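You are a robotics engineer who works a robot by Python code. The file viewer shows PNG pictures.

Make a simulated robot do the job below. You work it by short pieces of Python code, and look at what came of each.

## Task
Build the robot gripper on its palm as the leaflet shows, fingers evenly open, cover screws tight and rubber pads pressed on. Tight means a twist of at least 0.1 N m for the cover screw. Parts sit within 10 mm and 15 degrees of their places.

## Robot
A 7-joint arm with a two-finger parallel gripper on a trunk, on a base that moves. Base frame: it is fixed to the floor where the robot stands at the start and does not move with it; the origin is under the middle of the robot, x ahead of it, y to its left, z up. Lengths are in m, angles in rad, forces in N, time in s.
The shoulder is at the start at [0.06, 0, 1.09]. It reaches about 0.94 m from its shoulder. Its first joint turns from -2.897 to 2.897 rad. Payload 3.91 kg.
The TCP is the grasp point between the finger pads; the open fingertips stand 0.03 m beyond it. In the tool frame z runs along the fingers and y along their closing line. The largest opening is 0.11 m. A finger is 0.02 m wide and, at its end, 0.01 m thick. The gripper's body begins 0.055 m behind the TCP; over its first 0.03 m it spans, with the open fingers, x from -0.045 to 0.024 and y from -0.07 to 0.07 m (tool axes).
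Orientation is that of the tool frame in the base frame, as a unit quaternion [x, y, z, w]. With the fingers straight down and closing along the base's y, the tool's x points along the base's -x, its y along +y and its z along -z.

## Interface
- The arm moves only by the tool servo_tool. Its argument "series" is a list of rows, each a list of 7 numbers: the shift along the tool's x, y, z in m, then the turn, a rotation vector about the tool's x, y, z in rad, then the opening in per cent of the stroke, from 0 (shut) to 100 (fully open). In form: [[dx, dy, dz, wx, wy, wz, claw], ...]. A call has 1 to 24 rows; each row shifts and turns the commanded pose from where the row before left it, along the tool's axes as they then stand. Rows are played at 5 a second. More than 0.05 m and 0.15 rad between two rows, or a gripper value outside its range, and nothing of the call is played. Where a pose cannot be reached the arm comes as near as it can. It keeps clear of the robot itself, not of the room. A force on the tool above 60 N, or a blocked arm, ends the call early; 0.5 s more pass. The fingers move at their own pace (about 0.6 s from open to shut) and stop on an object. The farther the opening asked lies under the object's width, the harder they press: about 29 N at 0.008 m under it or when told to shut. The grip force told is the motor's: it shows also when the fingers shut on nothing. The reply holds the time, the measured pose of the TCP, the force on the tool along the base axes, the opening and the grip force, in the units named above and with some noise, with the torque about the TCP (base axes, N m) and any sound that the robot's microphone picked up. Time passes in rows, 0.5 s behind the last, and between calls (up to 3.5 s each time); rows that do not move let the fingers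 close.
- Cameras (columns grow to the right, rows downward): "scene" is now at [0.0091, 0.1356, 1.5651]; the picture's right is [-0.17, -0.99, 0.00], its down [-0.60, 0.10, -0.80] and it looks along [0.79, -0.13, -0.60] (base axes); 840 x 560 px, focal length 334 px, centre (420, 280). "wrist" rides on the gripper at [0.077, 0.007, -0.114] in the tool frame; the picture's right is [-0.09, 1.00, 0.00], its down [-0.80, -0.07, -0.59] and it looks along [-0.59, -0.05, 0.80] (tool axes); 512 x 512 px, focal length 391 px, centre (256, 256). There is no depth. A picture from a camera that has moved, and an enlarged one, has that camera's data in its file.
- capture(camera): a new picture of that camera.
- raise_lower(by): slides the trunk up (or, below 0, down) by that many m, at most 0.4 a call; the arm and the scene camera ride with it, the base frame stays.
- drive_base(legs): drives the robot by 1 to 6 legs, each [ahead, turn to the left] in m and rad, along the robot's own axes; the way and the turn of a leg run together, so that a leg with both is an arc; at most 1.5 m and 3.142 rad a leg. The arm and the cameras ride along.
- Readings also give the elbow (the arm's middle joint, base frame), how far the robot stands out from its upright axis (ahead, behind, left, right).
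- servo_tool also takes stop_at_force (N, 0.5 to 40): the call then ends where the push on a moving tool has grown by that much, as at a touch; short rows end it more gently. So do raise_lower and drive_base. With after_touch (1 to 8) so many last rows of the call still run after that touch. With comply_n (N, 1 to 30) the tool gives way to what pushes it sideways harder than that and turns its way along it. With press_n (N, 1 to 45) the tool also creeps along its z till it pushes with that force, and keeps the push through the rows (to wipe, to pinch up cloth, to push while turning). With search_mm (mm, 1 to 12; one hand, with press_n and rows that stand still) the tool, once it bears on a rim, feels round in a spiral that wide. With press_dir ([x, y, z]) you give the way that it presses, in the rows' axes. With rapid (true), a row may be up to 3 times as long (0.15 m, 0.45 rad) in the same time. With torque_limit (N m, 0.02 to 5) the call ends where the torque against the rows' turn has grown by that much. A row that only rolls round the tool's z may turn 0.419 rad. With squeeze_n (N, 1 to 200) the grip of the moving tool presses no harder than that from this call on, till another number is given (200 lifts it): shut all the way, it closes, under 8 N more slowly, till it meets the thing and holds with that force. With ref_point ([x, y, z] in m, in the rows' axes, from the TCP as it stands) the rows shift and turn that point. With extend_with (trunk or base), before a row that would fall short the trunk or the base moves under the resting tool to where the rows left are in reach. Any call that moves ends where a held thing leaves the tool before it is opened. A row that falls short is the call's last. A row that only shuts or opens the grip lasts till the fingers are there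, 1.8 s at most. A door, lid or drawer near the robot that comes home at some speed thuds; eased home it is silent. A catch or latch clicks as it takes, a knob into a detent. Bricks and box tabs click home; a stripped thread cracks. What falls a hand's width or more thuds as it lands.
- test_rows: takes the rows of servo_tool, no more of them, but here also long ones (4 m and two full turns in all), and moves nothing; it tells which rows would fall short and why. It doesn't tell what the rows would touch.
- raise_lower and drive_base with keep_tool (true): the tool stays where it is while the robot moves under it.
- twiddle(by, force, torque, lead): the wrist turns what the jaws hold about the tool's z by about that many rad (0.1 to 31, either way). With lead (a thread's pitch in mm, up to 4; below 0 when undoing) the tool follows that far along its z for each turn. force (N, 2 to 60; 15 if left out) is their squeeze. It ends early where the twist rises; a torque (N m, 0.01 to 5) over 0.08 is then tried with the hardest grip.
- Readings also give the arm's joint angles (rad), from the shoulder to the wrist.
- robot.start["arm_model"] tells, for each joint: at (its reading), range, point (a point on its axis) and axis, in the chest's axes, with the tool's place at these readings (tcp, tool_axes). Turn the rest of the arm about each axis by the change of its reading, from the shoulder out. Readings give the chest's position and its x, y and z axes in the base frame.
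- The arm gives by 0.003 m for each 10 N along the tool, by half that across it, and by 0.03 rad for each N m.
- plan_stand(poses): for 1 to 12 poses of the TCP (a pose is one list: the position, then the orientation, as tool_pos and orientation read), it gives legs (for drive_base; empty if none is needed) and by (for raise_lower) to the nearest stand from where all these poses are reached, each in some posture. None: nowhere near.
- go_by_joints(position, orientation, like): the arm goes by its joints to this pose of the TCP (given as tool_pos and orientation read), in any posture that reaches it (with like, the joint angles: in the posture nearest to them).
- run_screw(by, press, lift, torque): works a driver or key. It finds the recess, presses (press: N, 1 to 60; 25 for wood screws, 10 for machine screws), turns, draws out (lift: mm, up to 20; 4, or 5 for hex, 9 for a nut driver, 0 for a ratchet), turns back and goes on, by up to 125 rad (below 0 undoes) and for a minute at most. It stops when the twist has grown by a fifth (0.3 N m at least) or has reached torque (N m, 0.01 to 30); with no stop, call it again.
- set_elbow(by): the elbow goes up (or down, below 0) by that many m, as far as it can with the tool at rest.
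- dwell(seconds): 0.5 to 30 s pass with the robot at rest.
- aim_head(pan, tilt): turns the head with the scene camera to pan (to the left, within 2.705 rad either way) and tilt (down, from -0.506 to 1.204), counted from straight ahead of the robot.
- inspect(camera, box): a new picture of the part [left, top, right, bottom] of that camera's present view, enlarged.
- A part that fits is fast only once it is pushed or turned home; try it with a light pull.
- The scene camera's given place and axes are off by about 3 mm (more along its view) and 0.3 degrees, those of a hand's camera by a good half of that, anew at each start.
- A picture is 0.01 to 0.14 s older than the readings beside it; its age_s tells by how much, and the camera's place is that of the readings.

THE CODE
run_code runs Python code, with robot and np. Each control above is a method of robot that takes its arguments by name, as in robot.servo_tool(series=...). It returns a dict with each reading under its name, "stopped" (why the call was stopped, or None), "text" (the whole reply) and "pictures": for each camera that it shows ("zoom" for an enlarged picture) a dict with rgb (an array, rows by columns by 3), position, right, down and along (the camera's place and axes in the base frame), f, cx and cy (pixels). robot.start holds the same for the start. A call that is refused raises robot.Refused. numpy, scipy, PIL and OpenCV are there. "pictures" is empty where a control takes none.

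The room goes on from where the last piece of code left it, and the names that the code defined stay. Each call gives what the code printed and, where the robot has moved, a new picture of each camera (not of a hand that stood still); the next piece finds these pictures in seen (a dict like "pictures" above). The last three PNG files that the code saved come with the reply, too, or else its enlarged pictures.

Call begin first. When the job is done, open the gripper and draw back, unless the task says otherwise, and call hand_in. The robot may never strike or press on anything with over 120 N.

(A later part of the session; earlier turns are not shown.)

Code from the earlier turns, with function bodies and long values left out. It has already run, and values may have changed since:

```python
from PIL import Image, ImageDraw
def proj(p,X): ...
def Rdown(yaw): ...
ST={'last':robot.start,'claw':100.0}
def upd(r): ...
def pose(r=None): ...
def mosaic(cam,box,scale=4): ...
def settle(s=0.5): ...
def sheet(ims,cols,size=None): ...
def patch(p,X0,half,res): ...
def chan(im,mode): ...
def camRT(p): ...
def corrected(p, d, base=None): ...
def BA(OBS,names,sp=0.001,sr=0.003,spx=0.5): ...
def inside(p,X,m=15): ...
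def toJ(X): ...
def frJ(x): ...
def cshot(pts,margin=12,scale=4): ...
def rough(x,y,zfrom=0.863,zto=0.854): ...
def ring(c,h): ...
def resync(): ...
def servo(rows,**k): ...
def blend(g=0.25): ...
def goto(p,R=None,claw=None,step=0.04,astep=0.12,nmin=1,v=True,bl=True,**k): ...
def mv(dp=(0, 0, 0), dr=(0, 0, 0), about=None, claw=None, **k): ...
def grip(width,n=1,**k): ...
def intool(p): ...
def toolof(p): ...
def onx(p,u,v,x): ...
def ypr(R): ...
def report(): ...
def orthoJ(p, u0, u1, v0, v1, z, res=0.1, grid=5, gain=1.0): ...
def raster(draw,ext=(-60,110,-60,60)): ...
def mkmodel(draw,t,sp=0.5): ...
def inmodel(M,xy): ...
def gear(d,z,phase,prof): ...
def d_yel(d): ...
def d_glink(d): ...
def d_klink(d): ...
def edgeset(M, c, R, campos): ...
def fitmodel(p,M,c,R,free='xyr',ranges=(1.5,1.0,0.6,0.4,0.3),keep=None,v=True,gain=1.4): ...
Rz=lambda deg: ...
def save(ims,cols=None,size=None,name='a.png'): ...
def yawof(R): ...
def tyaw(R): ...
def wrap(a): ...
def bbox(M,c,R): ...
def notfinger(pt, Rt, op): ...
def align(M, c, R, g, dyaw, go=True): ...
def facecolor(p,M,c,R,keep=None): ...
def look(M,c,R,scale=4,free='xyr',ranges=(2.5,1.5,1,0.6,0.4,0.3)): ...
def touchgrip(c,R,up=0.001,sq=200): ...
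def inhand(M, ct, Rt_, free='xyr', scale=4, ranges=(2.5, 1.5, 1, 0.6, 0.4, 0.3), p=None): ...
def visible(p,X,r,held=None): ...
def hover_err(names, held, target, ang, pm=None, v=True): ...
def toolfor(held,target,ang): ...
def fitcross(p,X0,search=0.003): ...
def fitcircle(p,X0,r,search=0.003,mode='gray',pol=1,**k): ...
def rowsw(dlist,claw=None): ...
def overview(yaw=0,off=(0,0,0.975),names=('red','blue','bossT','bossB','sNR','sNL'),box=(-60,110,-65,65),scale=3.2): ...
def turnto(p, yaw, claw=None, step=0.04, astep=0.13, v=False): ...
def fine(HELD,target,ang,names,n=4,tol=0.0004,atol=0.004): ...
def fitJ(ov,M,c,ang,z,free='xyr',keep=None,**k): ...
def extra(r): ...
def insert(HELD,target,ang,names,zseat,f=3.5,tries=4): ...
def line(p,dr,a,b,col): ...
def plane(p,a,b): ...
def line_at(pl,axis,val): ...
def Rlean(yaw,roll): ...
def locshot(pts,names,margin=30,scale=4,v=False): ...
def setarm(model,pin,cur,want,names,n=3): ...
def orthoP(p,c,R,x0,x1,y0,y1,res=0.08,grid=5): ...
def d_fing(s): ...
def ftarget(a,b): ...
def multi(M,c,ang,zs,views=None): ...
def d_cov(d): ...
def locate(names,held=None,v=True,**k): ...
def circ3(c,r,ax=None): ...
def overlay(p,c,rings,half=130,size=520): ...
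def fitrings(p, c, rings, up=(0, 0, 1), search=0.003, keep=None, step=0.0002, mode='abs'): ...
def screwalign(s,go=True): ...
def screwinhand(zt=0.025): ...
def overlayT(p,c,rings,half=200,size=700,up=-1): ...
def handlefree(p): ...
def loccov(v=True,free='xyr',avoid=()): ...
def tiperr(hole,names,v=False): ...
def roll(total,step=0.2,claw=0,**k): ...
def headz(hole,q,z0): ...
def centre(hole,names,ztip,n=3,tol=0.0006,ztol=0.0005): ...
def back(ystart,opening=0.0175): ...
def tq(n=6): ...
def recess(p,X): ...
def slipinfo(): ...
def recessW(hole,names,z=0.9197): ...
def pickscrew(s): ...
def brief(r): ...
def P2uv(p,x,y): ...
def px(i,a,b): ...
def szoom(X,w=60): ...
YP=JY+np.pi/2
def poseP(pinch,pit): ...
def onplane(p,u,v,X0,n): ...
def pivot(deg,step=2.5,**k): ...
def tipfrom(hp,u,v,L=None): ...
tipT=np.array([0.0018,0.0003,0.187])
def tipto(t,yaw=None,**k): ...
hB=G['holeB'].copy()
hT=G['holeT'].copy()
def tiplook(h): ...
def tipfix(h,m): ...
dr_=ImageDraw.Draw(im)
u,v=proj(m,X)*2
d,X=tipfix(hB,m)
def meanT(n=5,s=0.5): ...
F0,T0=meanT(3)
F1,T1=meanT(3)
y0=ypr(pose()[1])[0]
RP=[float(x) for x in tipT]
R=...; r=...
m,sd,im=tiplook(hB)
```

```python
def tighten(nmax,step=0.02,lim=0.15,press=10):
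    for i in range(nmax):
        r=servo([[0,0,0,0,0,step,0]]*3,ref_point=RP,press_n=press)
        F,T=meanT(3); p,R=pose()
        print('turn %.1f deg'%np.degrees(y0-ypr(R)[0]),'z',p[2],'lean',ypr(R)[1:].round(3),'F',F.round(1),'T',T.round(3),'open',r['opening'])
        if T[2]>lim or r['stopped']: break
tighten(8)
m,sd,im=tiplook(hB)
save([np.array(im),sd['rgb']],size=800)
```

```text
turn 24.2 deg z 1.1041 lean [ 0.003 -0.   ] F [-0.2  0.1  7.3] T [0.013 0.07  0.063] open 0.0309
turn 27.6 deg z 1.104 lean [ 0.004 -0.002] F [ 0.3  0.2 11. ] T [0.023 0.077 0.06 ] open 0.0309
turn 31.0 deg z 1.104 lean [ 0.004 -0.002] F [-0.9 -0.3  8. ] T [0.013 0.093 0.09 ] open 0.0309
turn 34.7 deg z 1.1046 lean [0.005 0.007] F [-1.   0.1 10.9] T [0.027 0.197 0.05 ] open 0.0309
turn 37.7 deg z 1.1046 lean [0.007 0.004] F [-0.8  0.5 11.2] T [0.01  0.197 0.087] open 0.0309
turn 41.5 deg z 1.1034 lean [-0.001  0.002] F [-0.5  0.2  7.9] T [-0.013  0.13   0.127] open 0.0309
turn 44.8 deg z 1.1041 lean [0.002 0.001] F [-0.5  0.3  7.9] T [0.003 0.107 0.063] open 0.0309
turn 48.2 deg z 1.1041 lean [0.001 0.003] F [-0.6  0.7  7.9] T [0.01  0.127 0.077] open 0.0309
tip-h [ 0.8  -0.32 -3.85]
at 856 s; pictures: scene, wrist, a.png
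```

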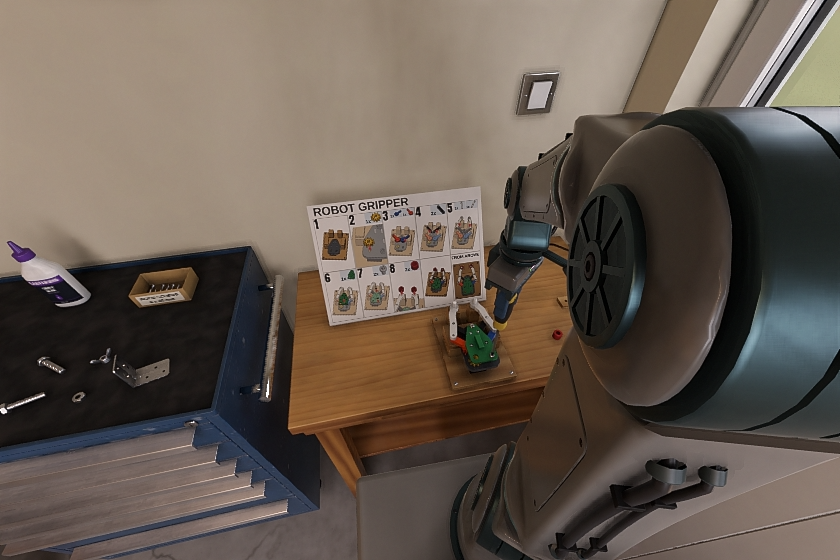

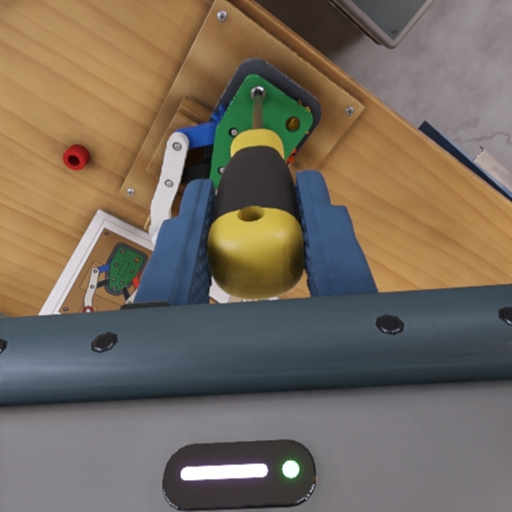

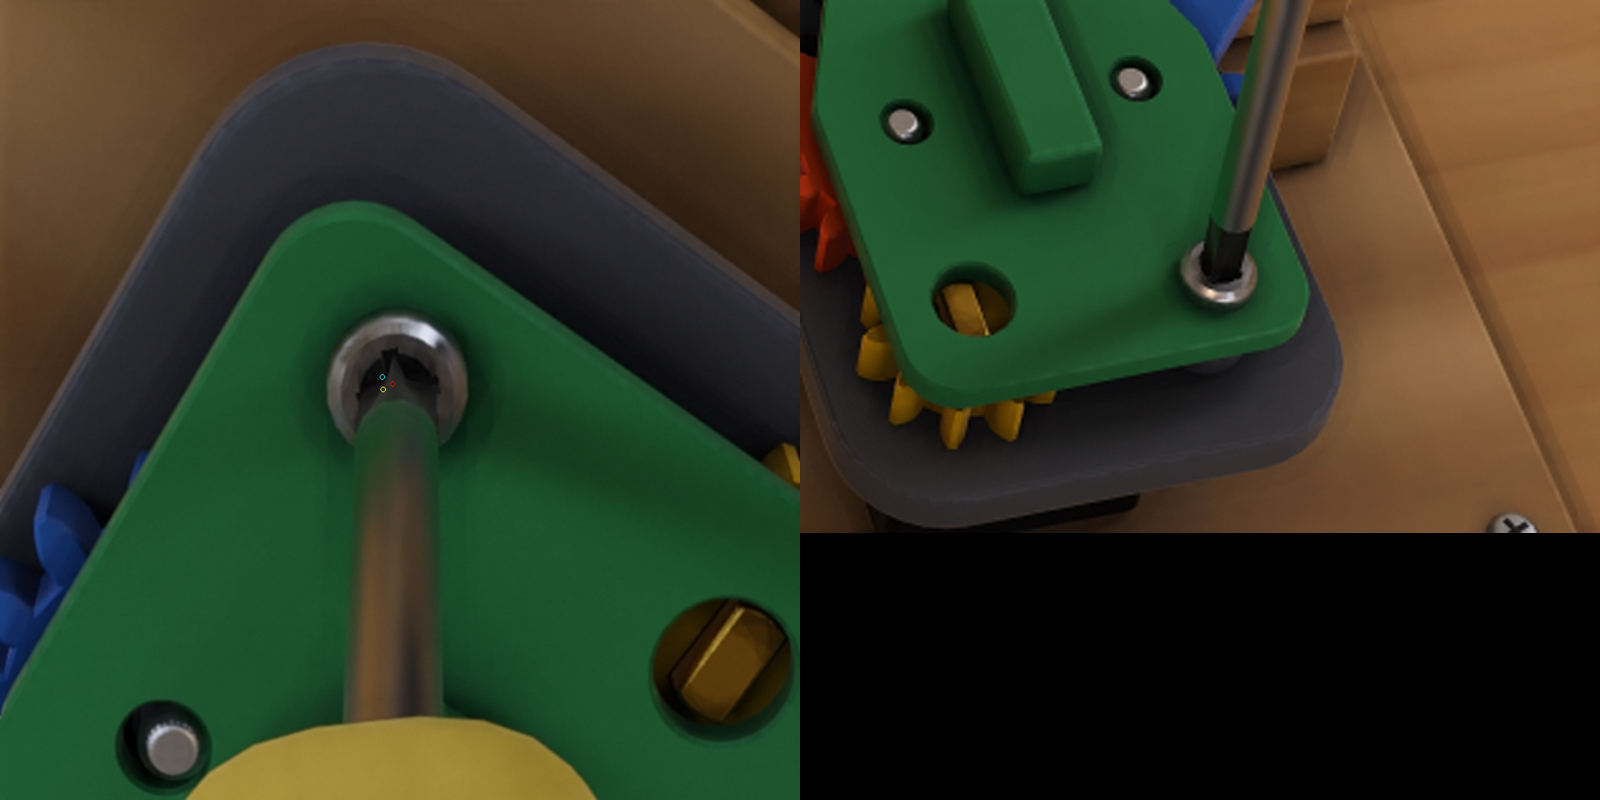

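```python
def tighten(nmax,step=0.025,lim=0.15,press=12,nr=4):
    for i in range(nmax):
        r=servo([[0,0,0,0,0,step,0]]*nr,ref_point=RP,press_n=press,torque_limit=0.2)
        F,T=meanT(4); p,R=pose()
        print('turn %.1f deg'%np.degrees(y0-ypr(R)[0]),'z',p[2],'lean',ypr(R)[1:].round(3),'F',F.round(1),'T',T.round(3),'T0',r['wrist_torque'][2],'open',r['opening'])
        if T[2]>lim or r['stopped']: break
tighten(6)
m,sd,im=tiplook(hB)
save([np.array(im),sd['rgb']],size=800)
```

```text
turn 53.9 deg z 1.1034 lean [0.002 0.005] F [-1.2  0.7 10.7] T [0.038 0.185 0.068] T0 0.21 open 0.0309
   >> ['stopped in row 3: the torque grew by the amount asked; the commanded pose is now the measured one']
turn 55.7 deg z 1.1034 lean [0.002 0.007] F [ 0.3 -0.2  0.2] T [-0.015 -0.008  0.04 ] T0 0.04 open 0.0309
tip-h [ 0.79 -0.45 -3.81]
at 863 s; pictures: scene, wrist, a.png
```

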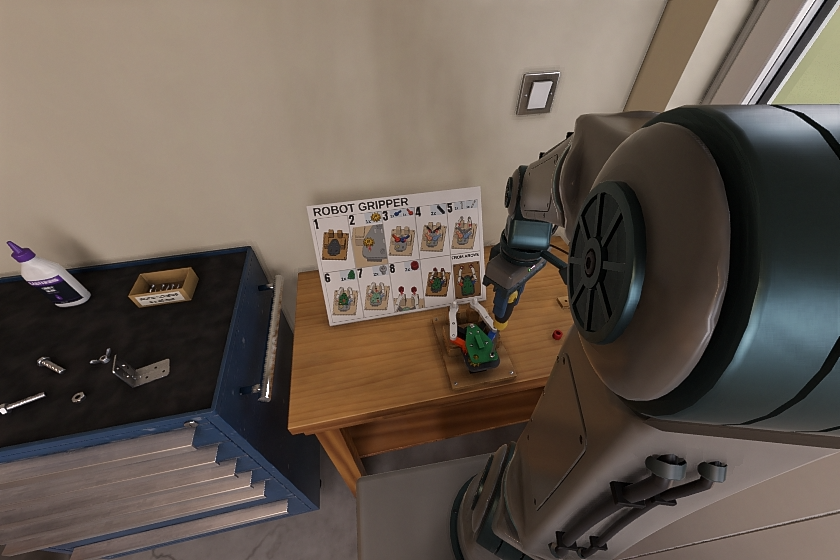

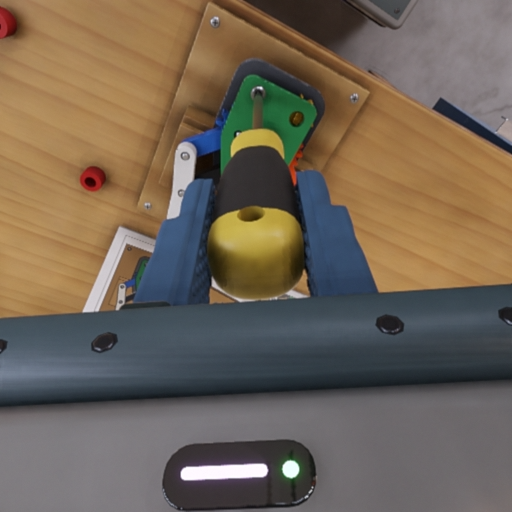

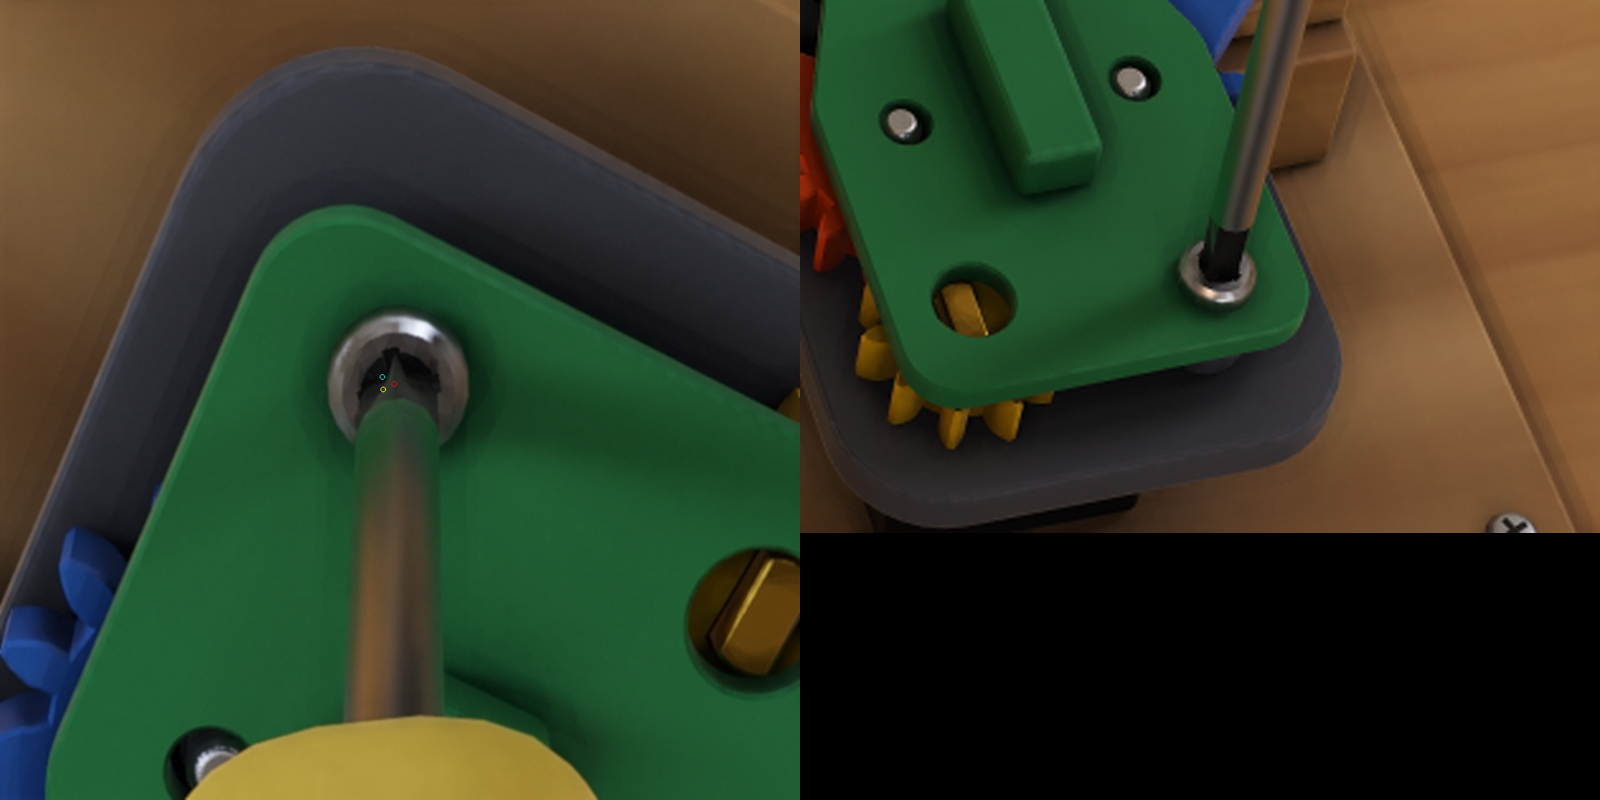

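```python
r=servo([[0,0,0,0,0,-0.04,0]],ref_point=RP); brief(r)
r=servo([[0,0,-0.004,0,0,0,0]]*3); brief(r)
settle(0.5)
m,sd,im=tiplook(hB); d,X=tipfix(hB,m); print('recess',recess(m,X))
imB=im
p,R=ST['cmd']; t=p+R.apply(tipT)
tipto([t[0],t[1],0.95],yaw=tyaw(R))
ST['yaw']=YP
tipto(hT+[0,0,0.03])
tipto(hT+[0,0,0.007],step=0.012); settle(0.6)
m,sd,im=tiplook(hT); d,X=tipfix(hT,m); print('recess',recess(m,X))
dr_=ImageDraw.Draw(im); u,v=proj(m,X)*2; dr_.ellipse([u-3,v-3,u+3,v+3],outline='white')
save([np.array(imB),np.array(im),sd['rgb']],size=600)
```

```text
t 863.5 pos [ 0.5456 -0.2027  1.1034] ypr [0.709 0.002 0.007] F [-0.8, 0.1, -0.6] T [0.02, 0.0, -0.05] open 0.0309 ff 27.4 
t 864.5 pos [ 0.5467 -0.2035  1.117 ] ypr [0.709 0.002 0.007] F [0.3, -0.1, -0.7] T [-0.02, 0.03, 0.0] open 0.0309 ff 28.0 
tip-h [ 1.   -1.01  7.96]
head fit [-0.34 -0.22  0.  ] move [-1.34  0.79 -0.  ] gap 8.0
recess 46
t 865.6 pos [ 0.5453 -0.2021  1.136 ] ypr [ 0.709 -0.005  0.002] F [0.9, -0.3, -1.1] T [-0.01, -0.03, -0.01] open 0.0309 ff 27.6 
t 867.9 pos [ 0.6256 -0.1705  1.1358] ypr [ 1.702  0.005 -0.004] F [-0.7, -0.4, -0.6] T [-0.02, -0.05, -0.02] open 0.0309 ff 27.4 
t 868.6 pos [ 0.6264 -0.1705  1.1138] ypr [1.705 0.001 0.004] F [0.2, 0.0, -1.1] T [0.03, -0.02, 0.0] open 0.0309 ff 27.7 
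tip-h [1.61 1.38 6.22]
head fit [-0.26  1.06  0.  ] move [-1.87 -0.32 -0.  ] gap 6.2
recess 41
at 869 s; pictures: scene, wrist, a.png
```

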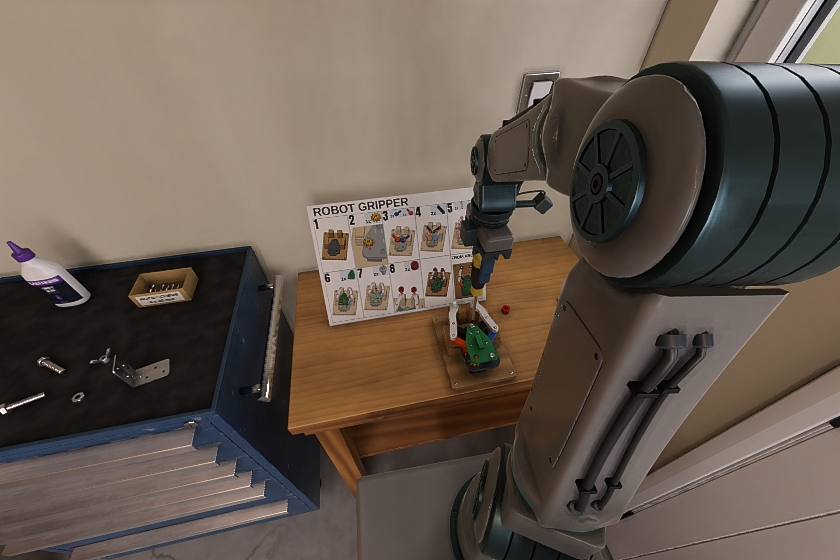

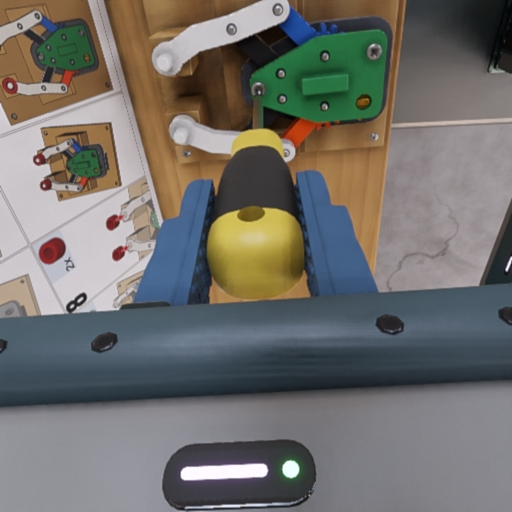

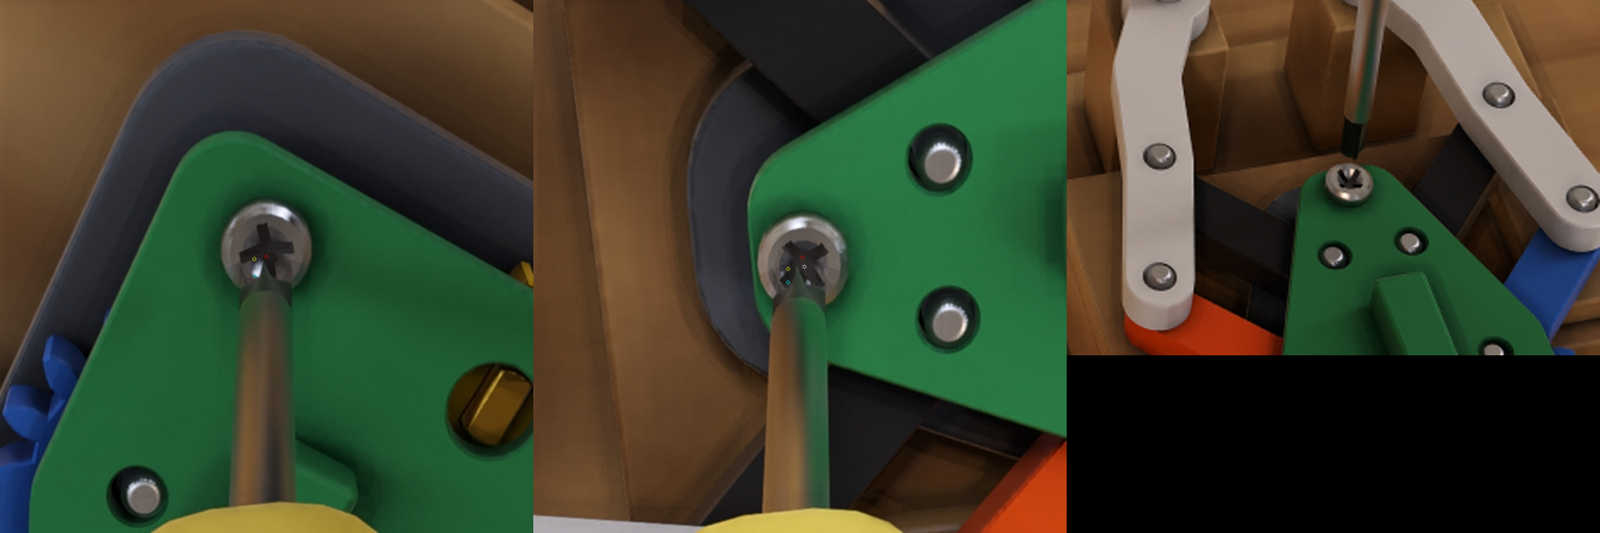

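```python
ST['yaw']=np.radians(131)
tipto(hT+[0,0,0.007],astep=0.12); settle(0.6)
hp=intool(mosaic('wrist',[215,55,300,140],6))
print(proj(hp,tipT).round(1))
im2=Image.fromarray(hp['rgb']).resize((1024,1024),Image.BICUBIC); dr_=ImageDraw.Draw(im2); u,v=proj(hp,tipT)*2; dr_.ellipse([u-3,v-3,u+3,v+3],outline='cyan')
im2.save('a.png')
m,sd,im=tiplook(hT); d,X=tipfix(hT,m); print('recess',recess(m,X))
```

```text
t 870.7 pos [ 0.6249 -0.1717  1.1137] ypr [ 2.283 -0.002  0.001] F [-1.5, -0.1, -1.7] T [0.02, -0.01, -0.03] open 0.0309 ff 28.1 
[251.1 229.1]
tip-h [ 1.3  -0.08  6.94]
head fit [-0.02  0.7   0.  ] move [-1.32  0.78 -0.  ] gap 6.9
recess 42
at 871 s; pictures: scene, wrist, a.png
```

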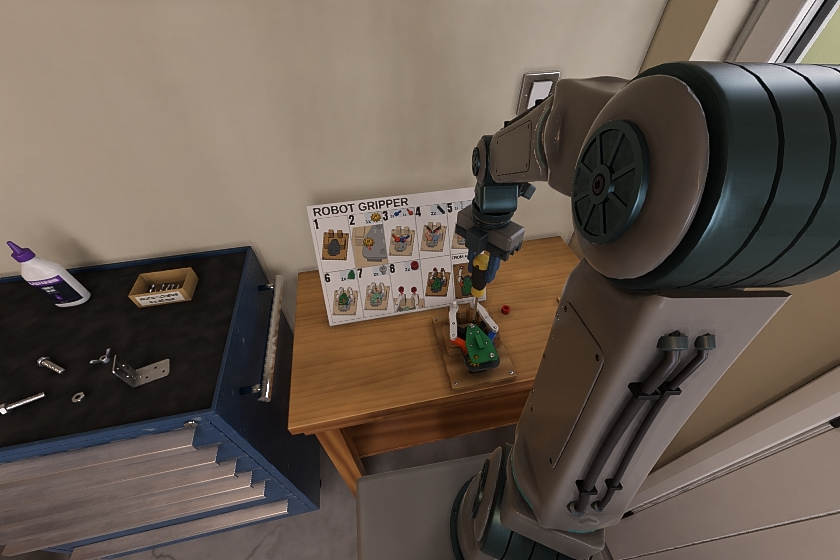

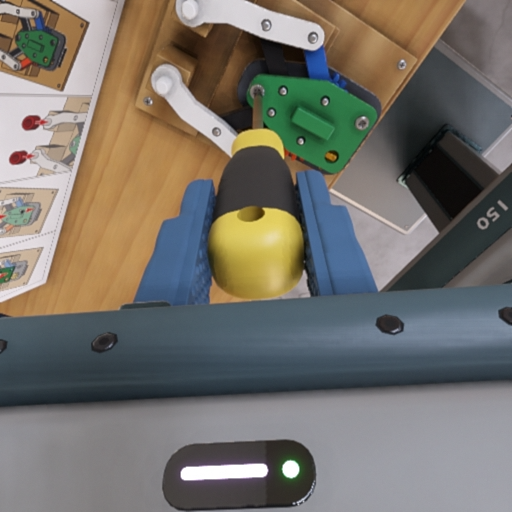

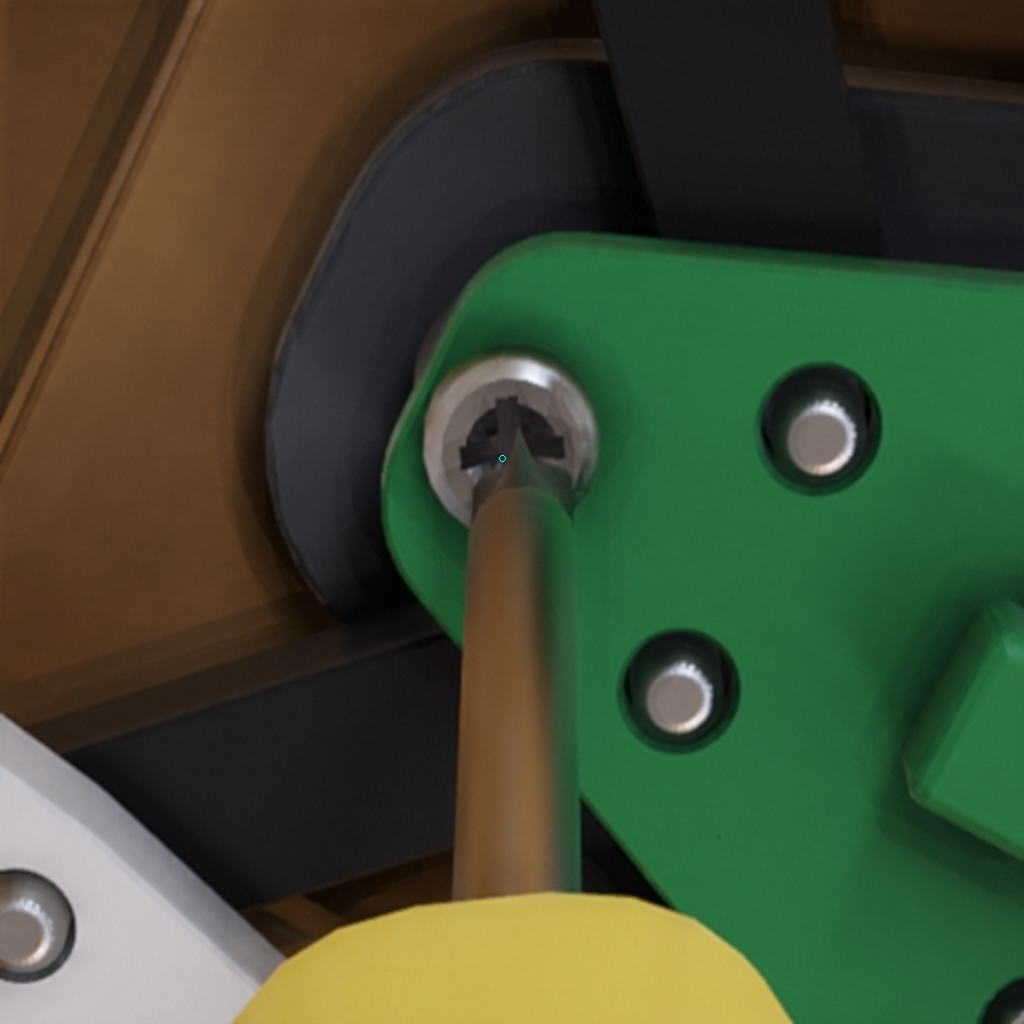

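```python
X_,a_=tipfrom(hp,261,226,L=0.1725); print(X_)
tipT=np.array([X_[0],X_[1],0.187]); RP=[float(x) for x in tipT]
for it in range(3):
    m,sd,im=tiplook(hT); d,X=tipfix(hT,m)
    if np.linalg.norm(d)<0.0008: break
    mv(d); settle(0.6)
if np.linalg.norm(d)<0.0012:
    r=servo([[0,0,0.001,0,0,0,0]]*14,stop_at_force=4.0); brief(r)
    p,R=pose(); print('tip z',(p+R.apply(tipT))[2])
    m,sd,im=tiplook(hT)
save([np.array(im),sd['rgb']],size=800)
```

```text
[0.002  0.0015 0.187 ]
tip-h [ 0.54 -1.07  6.94]
head fit [-0.02  0.66  0.  ] move [-0.56  1.73 -0.  ] gap 6.9
t 871.7 pos [ 0.6239 -0.1709  1.1151] ypr [ 2.279 -0.004  0.002] F [0.1, -0.8, -1.0] T [0.0, 0.03, 0.01] open 0.0309 ff 27.2 
tip-h [-1.27  1.45  7.28]
head fit [-1.02  1.02  0.  ] move [ 0.25 -0.43 -0.  ] gap 7.3
   >> ['stopped in row 14: the force on the tool chan']
t 875.5 pos [ 0.6255 -0.1702  1.1036] ypr [2.283 0.002 0.005] F [0.3, -1.0, 0.5] T [-0.16, -0.06, 0.0] open 0.0309 ff 27.8 STOP
tip z 0.9166168219289312
tip-h [ 1.03  1.39 -2.45]
at 876 s; pictures: scene, wrist, a.png
```

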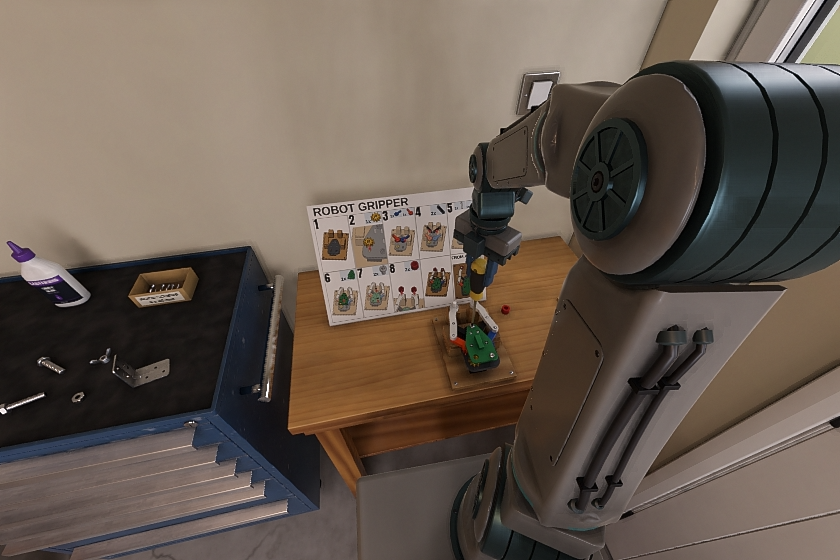

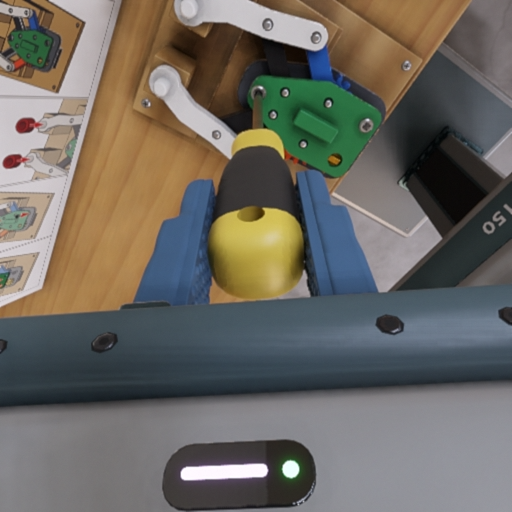

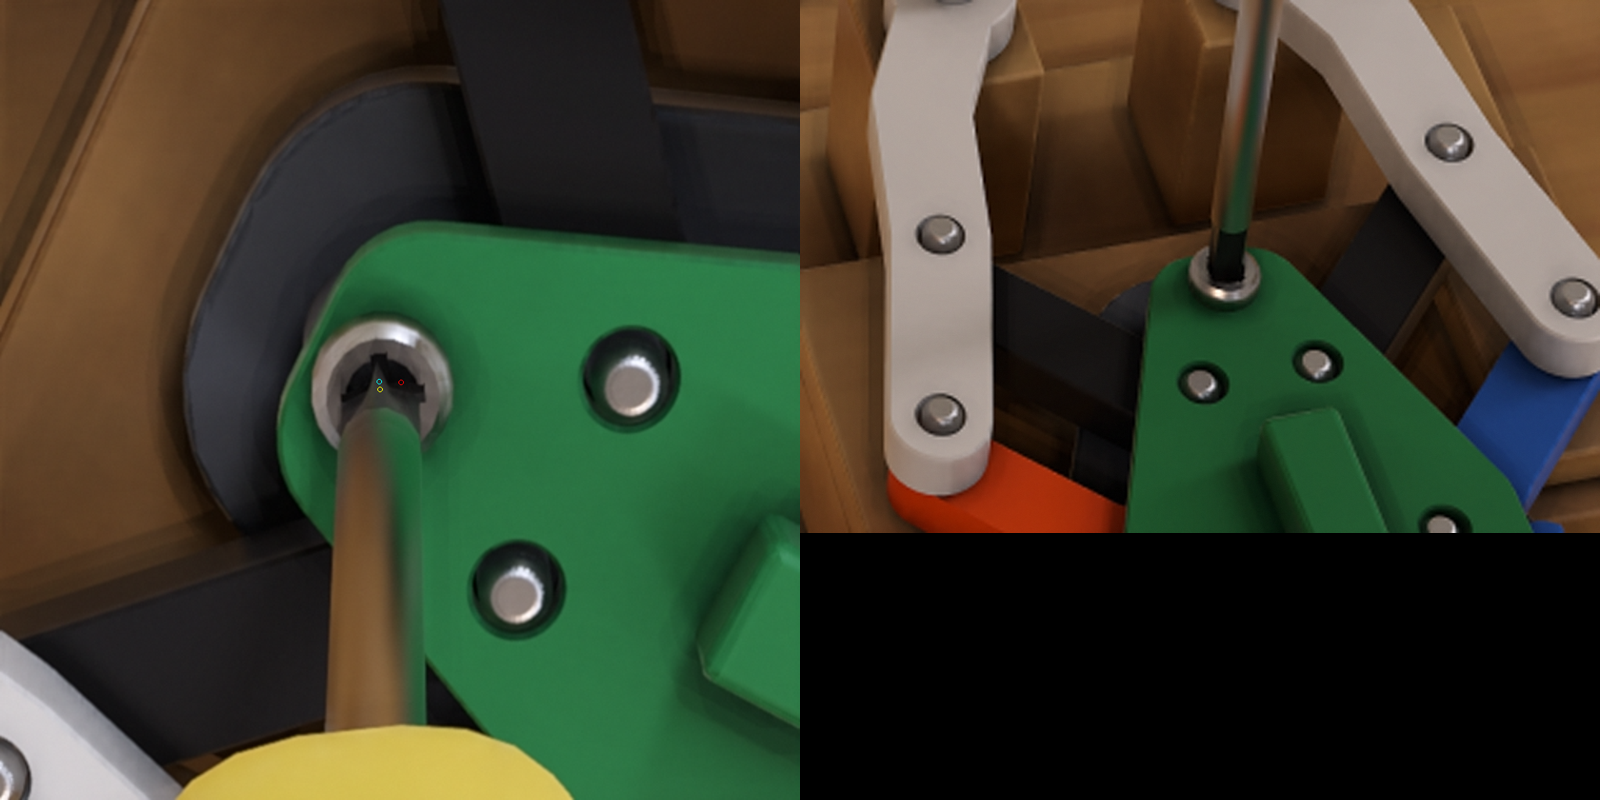

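```python
mv([0.0002,-0.0008,0])
r=servo([[0,0,0,0,0,0,0]]*5,press_n=11); brief(r)
y0=ypr(pose()[1])[0]
for i in range(12):
    r=servo([[0,0,0,0,0,0.025,0]]*4,ref_point=RP,press_n=12,torque_limit=0.2)
    p,R=pose()
    print('turn %.1f deg'%np.degrees(y0-ypr(R)[0]),'z',p[2],'lean',ypr(R)[1:].round(3),'F',r['wrist_force'],'T',r['wrist_torque'],'open',r['opening'])
    if r['stopped'] or r['wrist_torque'][2]>0.2: break
m,sd,im=tiplook(hT)
save([np.array(im),sd['rgb']],size=800)
```

```text
t 876.1 pos [ 0.6255 -0.1703  1.1036] ypr [ 2.283 -0.     0.004] F [0.3, -1.1, 1.7] T [-0.12, -0.06, 0.03] open 0.0309 ff 27.2 
t 877.3 pos [ 0.6255 -0.1707  1.1036] ypr [2.281 0.001 0.002] F [-0.9, -0.2, 9.8] T [-0.06, 0.06, -0.03] open 0.0309 ff 27.2 
turn 5.0 deg z 1.1036 lean [0.001 0.002] F [0.1, -1.8, 10.0] T [-0.17, 0.1, 0.09] open 0.0309
turn 11.0 deg z 1.1036 lean [-0.     0.007] F [0.4, -1.4, 10.2] T [-0.23, 0.05, 0.09] open 0.0309
turn 16.5 deg z 1.104 lean [0.002 0.003] F [-0.6, -0.1, 9.6] T [-0.22, 0.05, 0.12] open 0.0309
turn 22.2 deg z 1.1034 lean [0.008 0.001] F [-1.1, -1.5, 13.7] T [-0.15, 0.13, 0.11] open 0.0309
turn 28.1 deg z 1.1032 lean [0.005 0.006] F [-0.1, -1.2, 11.7] T [-0.18, 0.12, 0.09] open 0.0309
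turn 33.7 deg z 1.103 lean [0.003 0.   ] F [-0.4, -1.0, 10.4] T [-0.2, 0.07, 0.13] open 0.0309
turn 39.6 deg z 1.1035 lean [0.001 0.007] F [-0.4, -1.0, 11.0] T [-0.19, 0.04, 0.17] open 0.0309
turn 45.2 deg z 1.1044 lean [ 0.007 -0.002] F [0.1, -1.8, 13.1] T [-0.18, 0.1, 0.15] open 0.0312
turn 50.9 deg z 1.1034 lean [0.006 0.002] F [-1.1, -1.5, 11.3] T [-0.16, 0.09, 0.24] open 0.0312
tip-h [ 1.98 -1.04 -3.06]
at 889 s; pictures: scene, wrist, a.png
```

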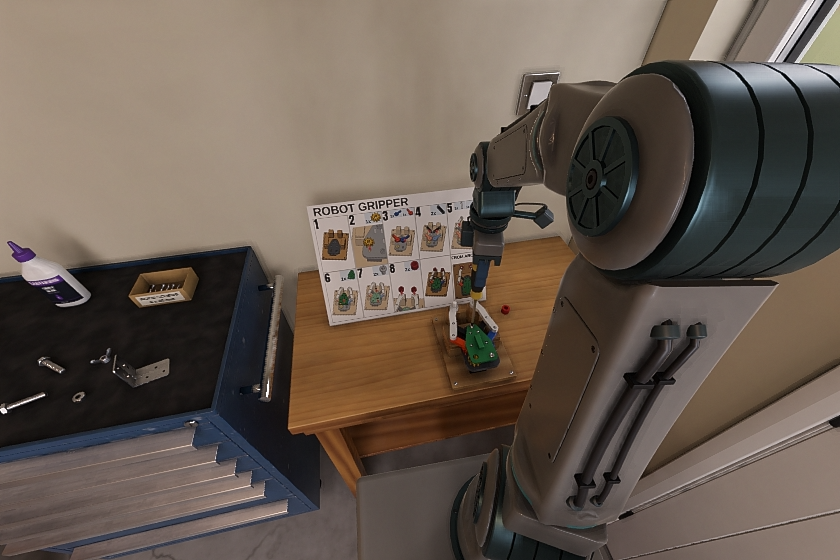

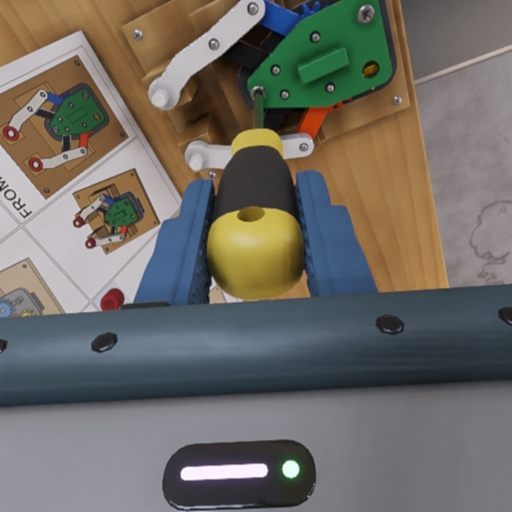

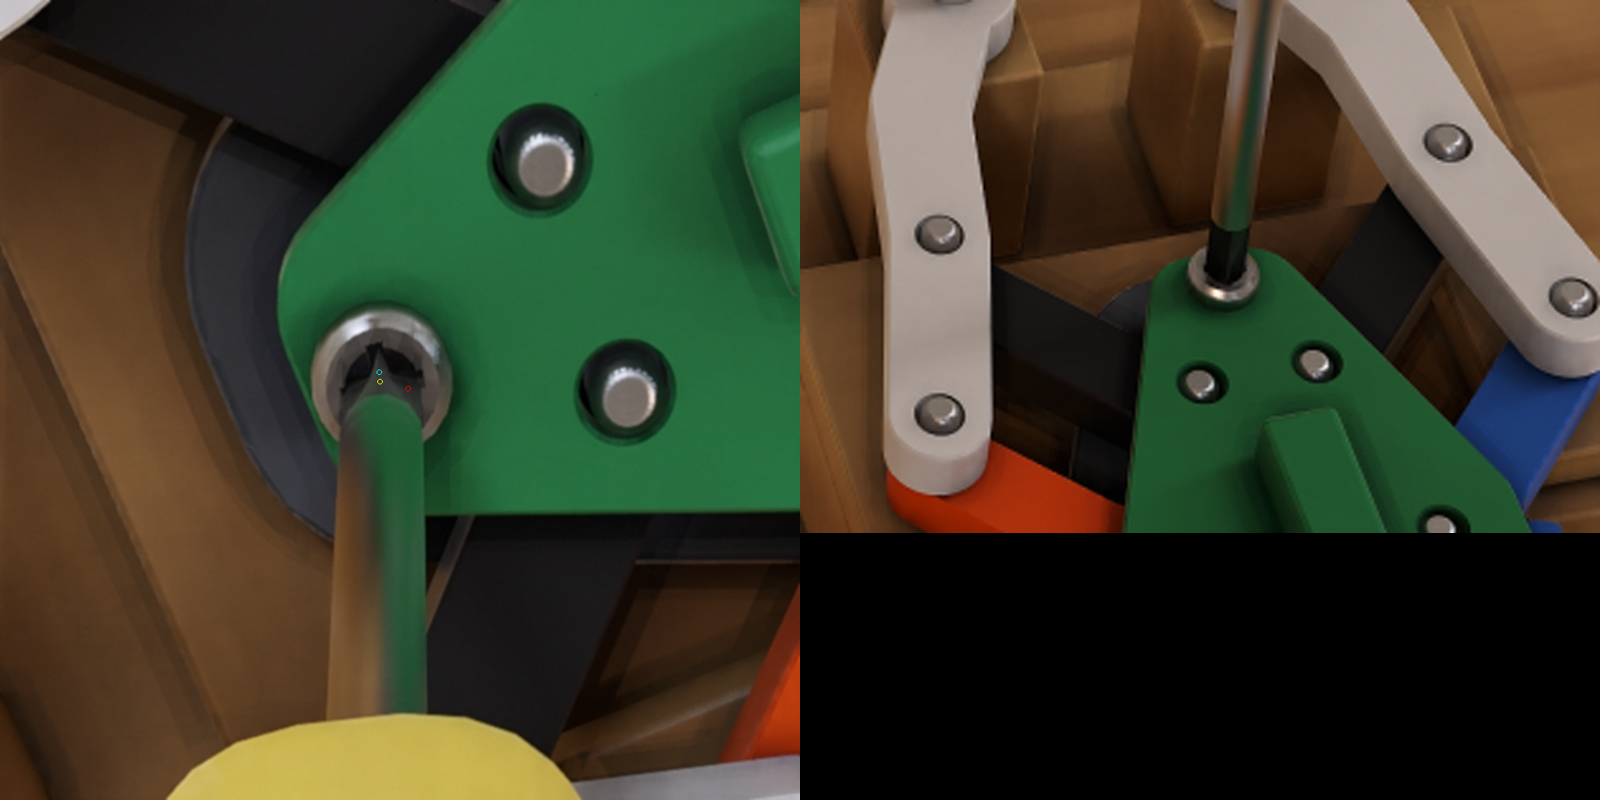

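```python
r=servo([[0,0,0,0,0,-0.06,0]],ref_point=RP); brief(r)
r=servo([[0,0,-0.004,0,0,0,0]]*3); brief(r)
settle(0.5)
m,sd,im=tiplook(hT); d,X=tipfix(hT,m); print('recess T',recess(m,X))
imT=im
p,R=ST['cmd']; t=p+R.apply(tipT)
tipto([t[0],t[1],0.95],yaw=tyaw(R))
ST['yaw']=np.radians(136)
tipto(hB+[0,0,0.03])
tipto(hB+[0,0,0.007],step=0.012); settle(0.6)
for it in range(3):
    m,sd,im=tiplook(hB); d,X=tipfix(hB,m); print('recess B',recess(m,X))
    if np.linalg.norm(d)<0.0007: break
    mv(d); settle(0.6)
dr_=ImageDraw.Draw(im); u,v=proj(m,X)*2; dr_.ellipse([u-3,v-3,u+3,v+3],outline='white')
save([np.array(imT),np.array(im)],size=800)
```

```text
t 889.1 pos [ 0.6252 -0.1715  1.1034] ypr [ 1.443  0.001 -0.002] F [-0.9, -1.1, 10.5] T [-0.15, 0.1, -0.03] open 0.031 ff 28.0 
t 889.9 pos [ 0.6274 -0.1723  1.1099] ypr [ 1.443 -0.001  0.002] F [0.0, 0.0, -1.2] T [0.01, 0.02, -0.02] open 0.031 ff 27.6 
tip-h [-0.11 -0.39  3.04]
head fit [-0.34 -0.86  0.  ] move [-0.23 -0.47 -0.  ] gap 3.0
recess T 87
t 891.1 pos [ 0.6249 -0.1729  1.1326] ypr [ 1.443 -0.004  0.002] F [-0.6, 0.0, -0.7] T [-0.02, 0.0, 0.02] open 0.031 ff 27.9 
t 893.1 pos [ 0.545  -0.1982  1.1334] ypr [ 2.37  -0.004 -0.005] F [-0.1, 0.1, -0.4] T [0.0, 0.0, 0.0] open 0.0312 ff 27.7 
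t 893.8 pos [ 0.5454 -0.2007  1.1097] ypr [ 2.368 -0.004 -0.005] F [0.7, -0.7, -1.6] T [0.0, -0.01, 0.01] open 0.031 ff 28.0 
tip-h [ 1.91 -0.05  3.54]
head fit [1.42 0.42 0.  ] move [-0.49  0.47 -0.  ] gap 3.5
recess B 45
at 894 s; pictures: scene, wrist, a.png
```

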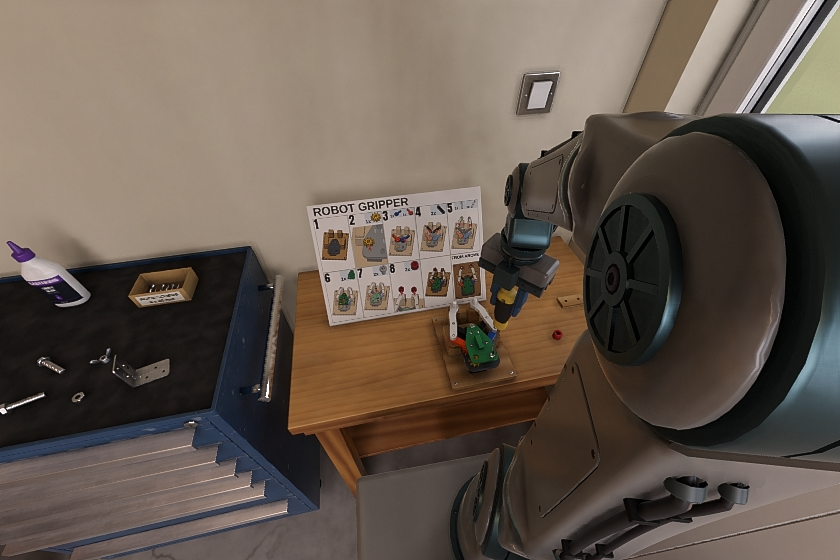

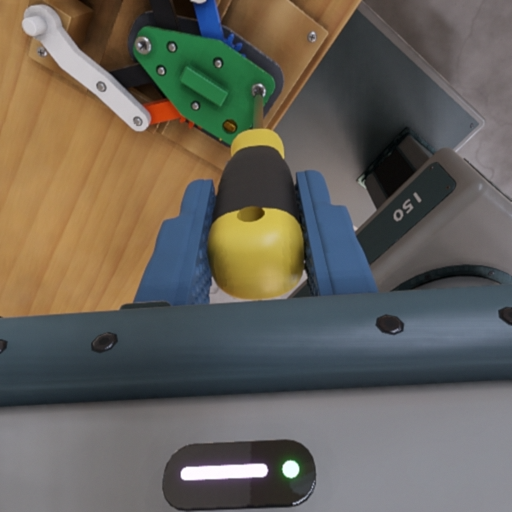

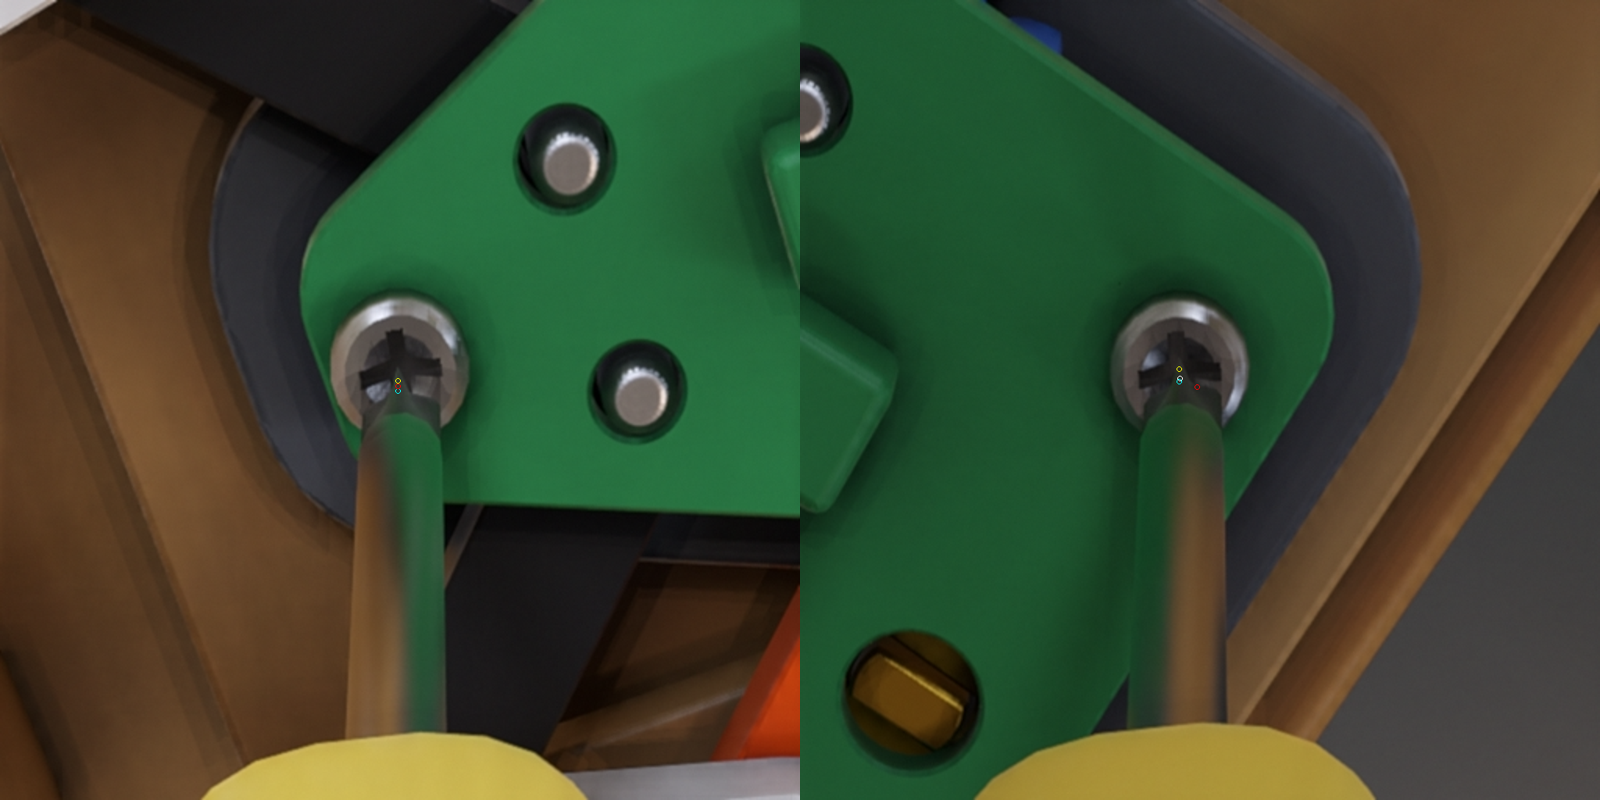

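```python
r=servo([[0,0,0.001,0,0,0,0]]*10,stop_at_force=4.0); brief(r)
p,R=pose(); print('tip z',(p+R.apply(tipT))[2])
if (p+R.apply(tipT))[2]<0.918:
    r=servo([[0,0,0,0,0,0,0]]*5,press_n=11); brief(r)
    y0=ypr(pose()[1])[0]
    for i in range(5):
        r=servo([[0,0,0,0,0,0.015,0]]*3,ref_point=RP,press_n=12,torque_limit=0.16)
        p,R=pose()
        print('turn %.1f deg'%np.degrees(y0-ypr(R)[0]),'z',p[2],'F',r['wrist_force'],'T',r['wrist_torque'],'open',r['opening'])
        if r['stopped'] or r['wrist_torque'][2]>0.17: break
    r=servo([[0,0,0,0,0,-0.05,0]],ref_point=RP); brief(r)
    r=servo([[0,0,-0.005,0,0,0,0]]*3); brief(r)
    settle(0.5)
m,sd,im=tiplook(hB); d,X=tipfix(hB,m); print('recess B',recess(m,X))
save([np.array(im),sd['rgb']],size=800)
```

```text
>> ['stopped in row 9: the force on the tool chang']
t 896.7 pos [ 0.5445 -0.1998  1.1035] ypr [ 2.368 -0.004 -0.005] F [-0.7, 0.4, 1.0] T [-0.06, -0.03, 0.01] open 0.0308 ff 27.5 STOP
tip z 0.916487969400384
t 897.9 pos [ 0.5444 -0.1998  1.1035] ypr [ 2.368 -0.002 -0.004] F [0.0, 0.0, 10.9] T [-0.02, 0.11, -0.01] open 0.0308 ff 27.8 
turn 2.5 deg z 1.1035 F [-1.1, 0.1, 10.7] T [0.01, 0.1, 0.02] open 0.0308
turn 5.0 deg z 1.1038 F [-1.3, -0.8, 10.6] T [-0.06, 0.12, 0.01] open 0.0308
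   >> ['stopped in row 3: the torque grew by the amount asked; the commanded pose is now the measured one']
turn 7.1 deg z 1.1032 F [0.0, 0.0, 0.1] T [-0.02, -0.04, 0.09] open 0.0308
t 901.9 pos [ 0.5439 -0.2005  1.1032] ypr [ 2.292 -0.002 -0.004] F [-0.2, 0.3, 0.1] T [-0.01, -0.01, -0.01] open 0.0308 ff 27.7 
t 902.8 pos [ 0.5447 -0.2001  1.1181] ypr [ 2.292  0.    -0.009] F [0.3, 0.0, -0.7] T [0.0, 0.02, 0.0] open 0.0308 ff 28.3 
tip-h [ 2.08  0.99 12.45]
head fit [0.54 2.06 0.  ] move [-1.54  1.07 -0.  ] gap 12.5
recess B 46
at 903 s; pictures: scene, wrist, a.png
```

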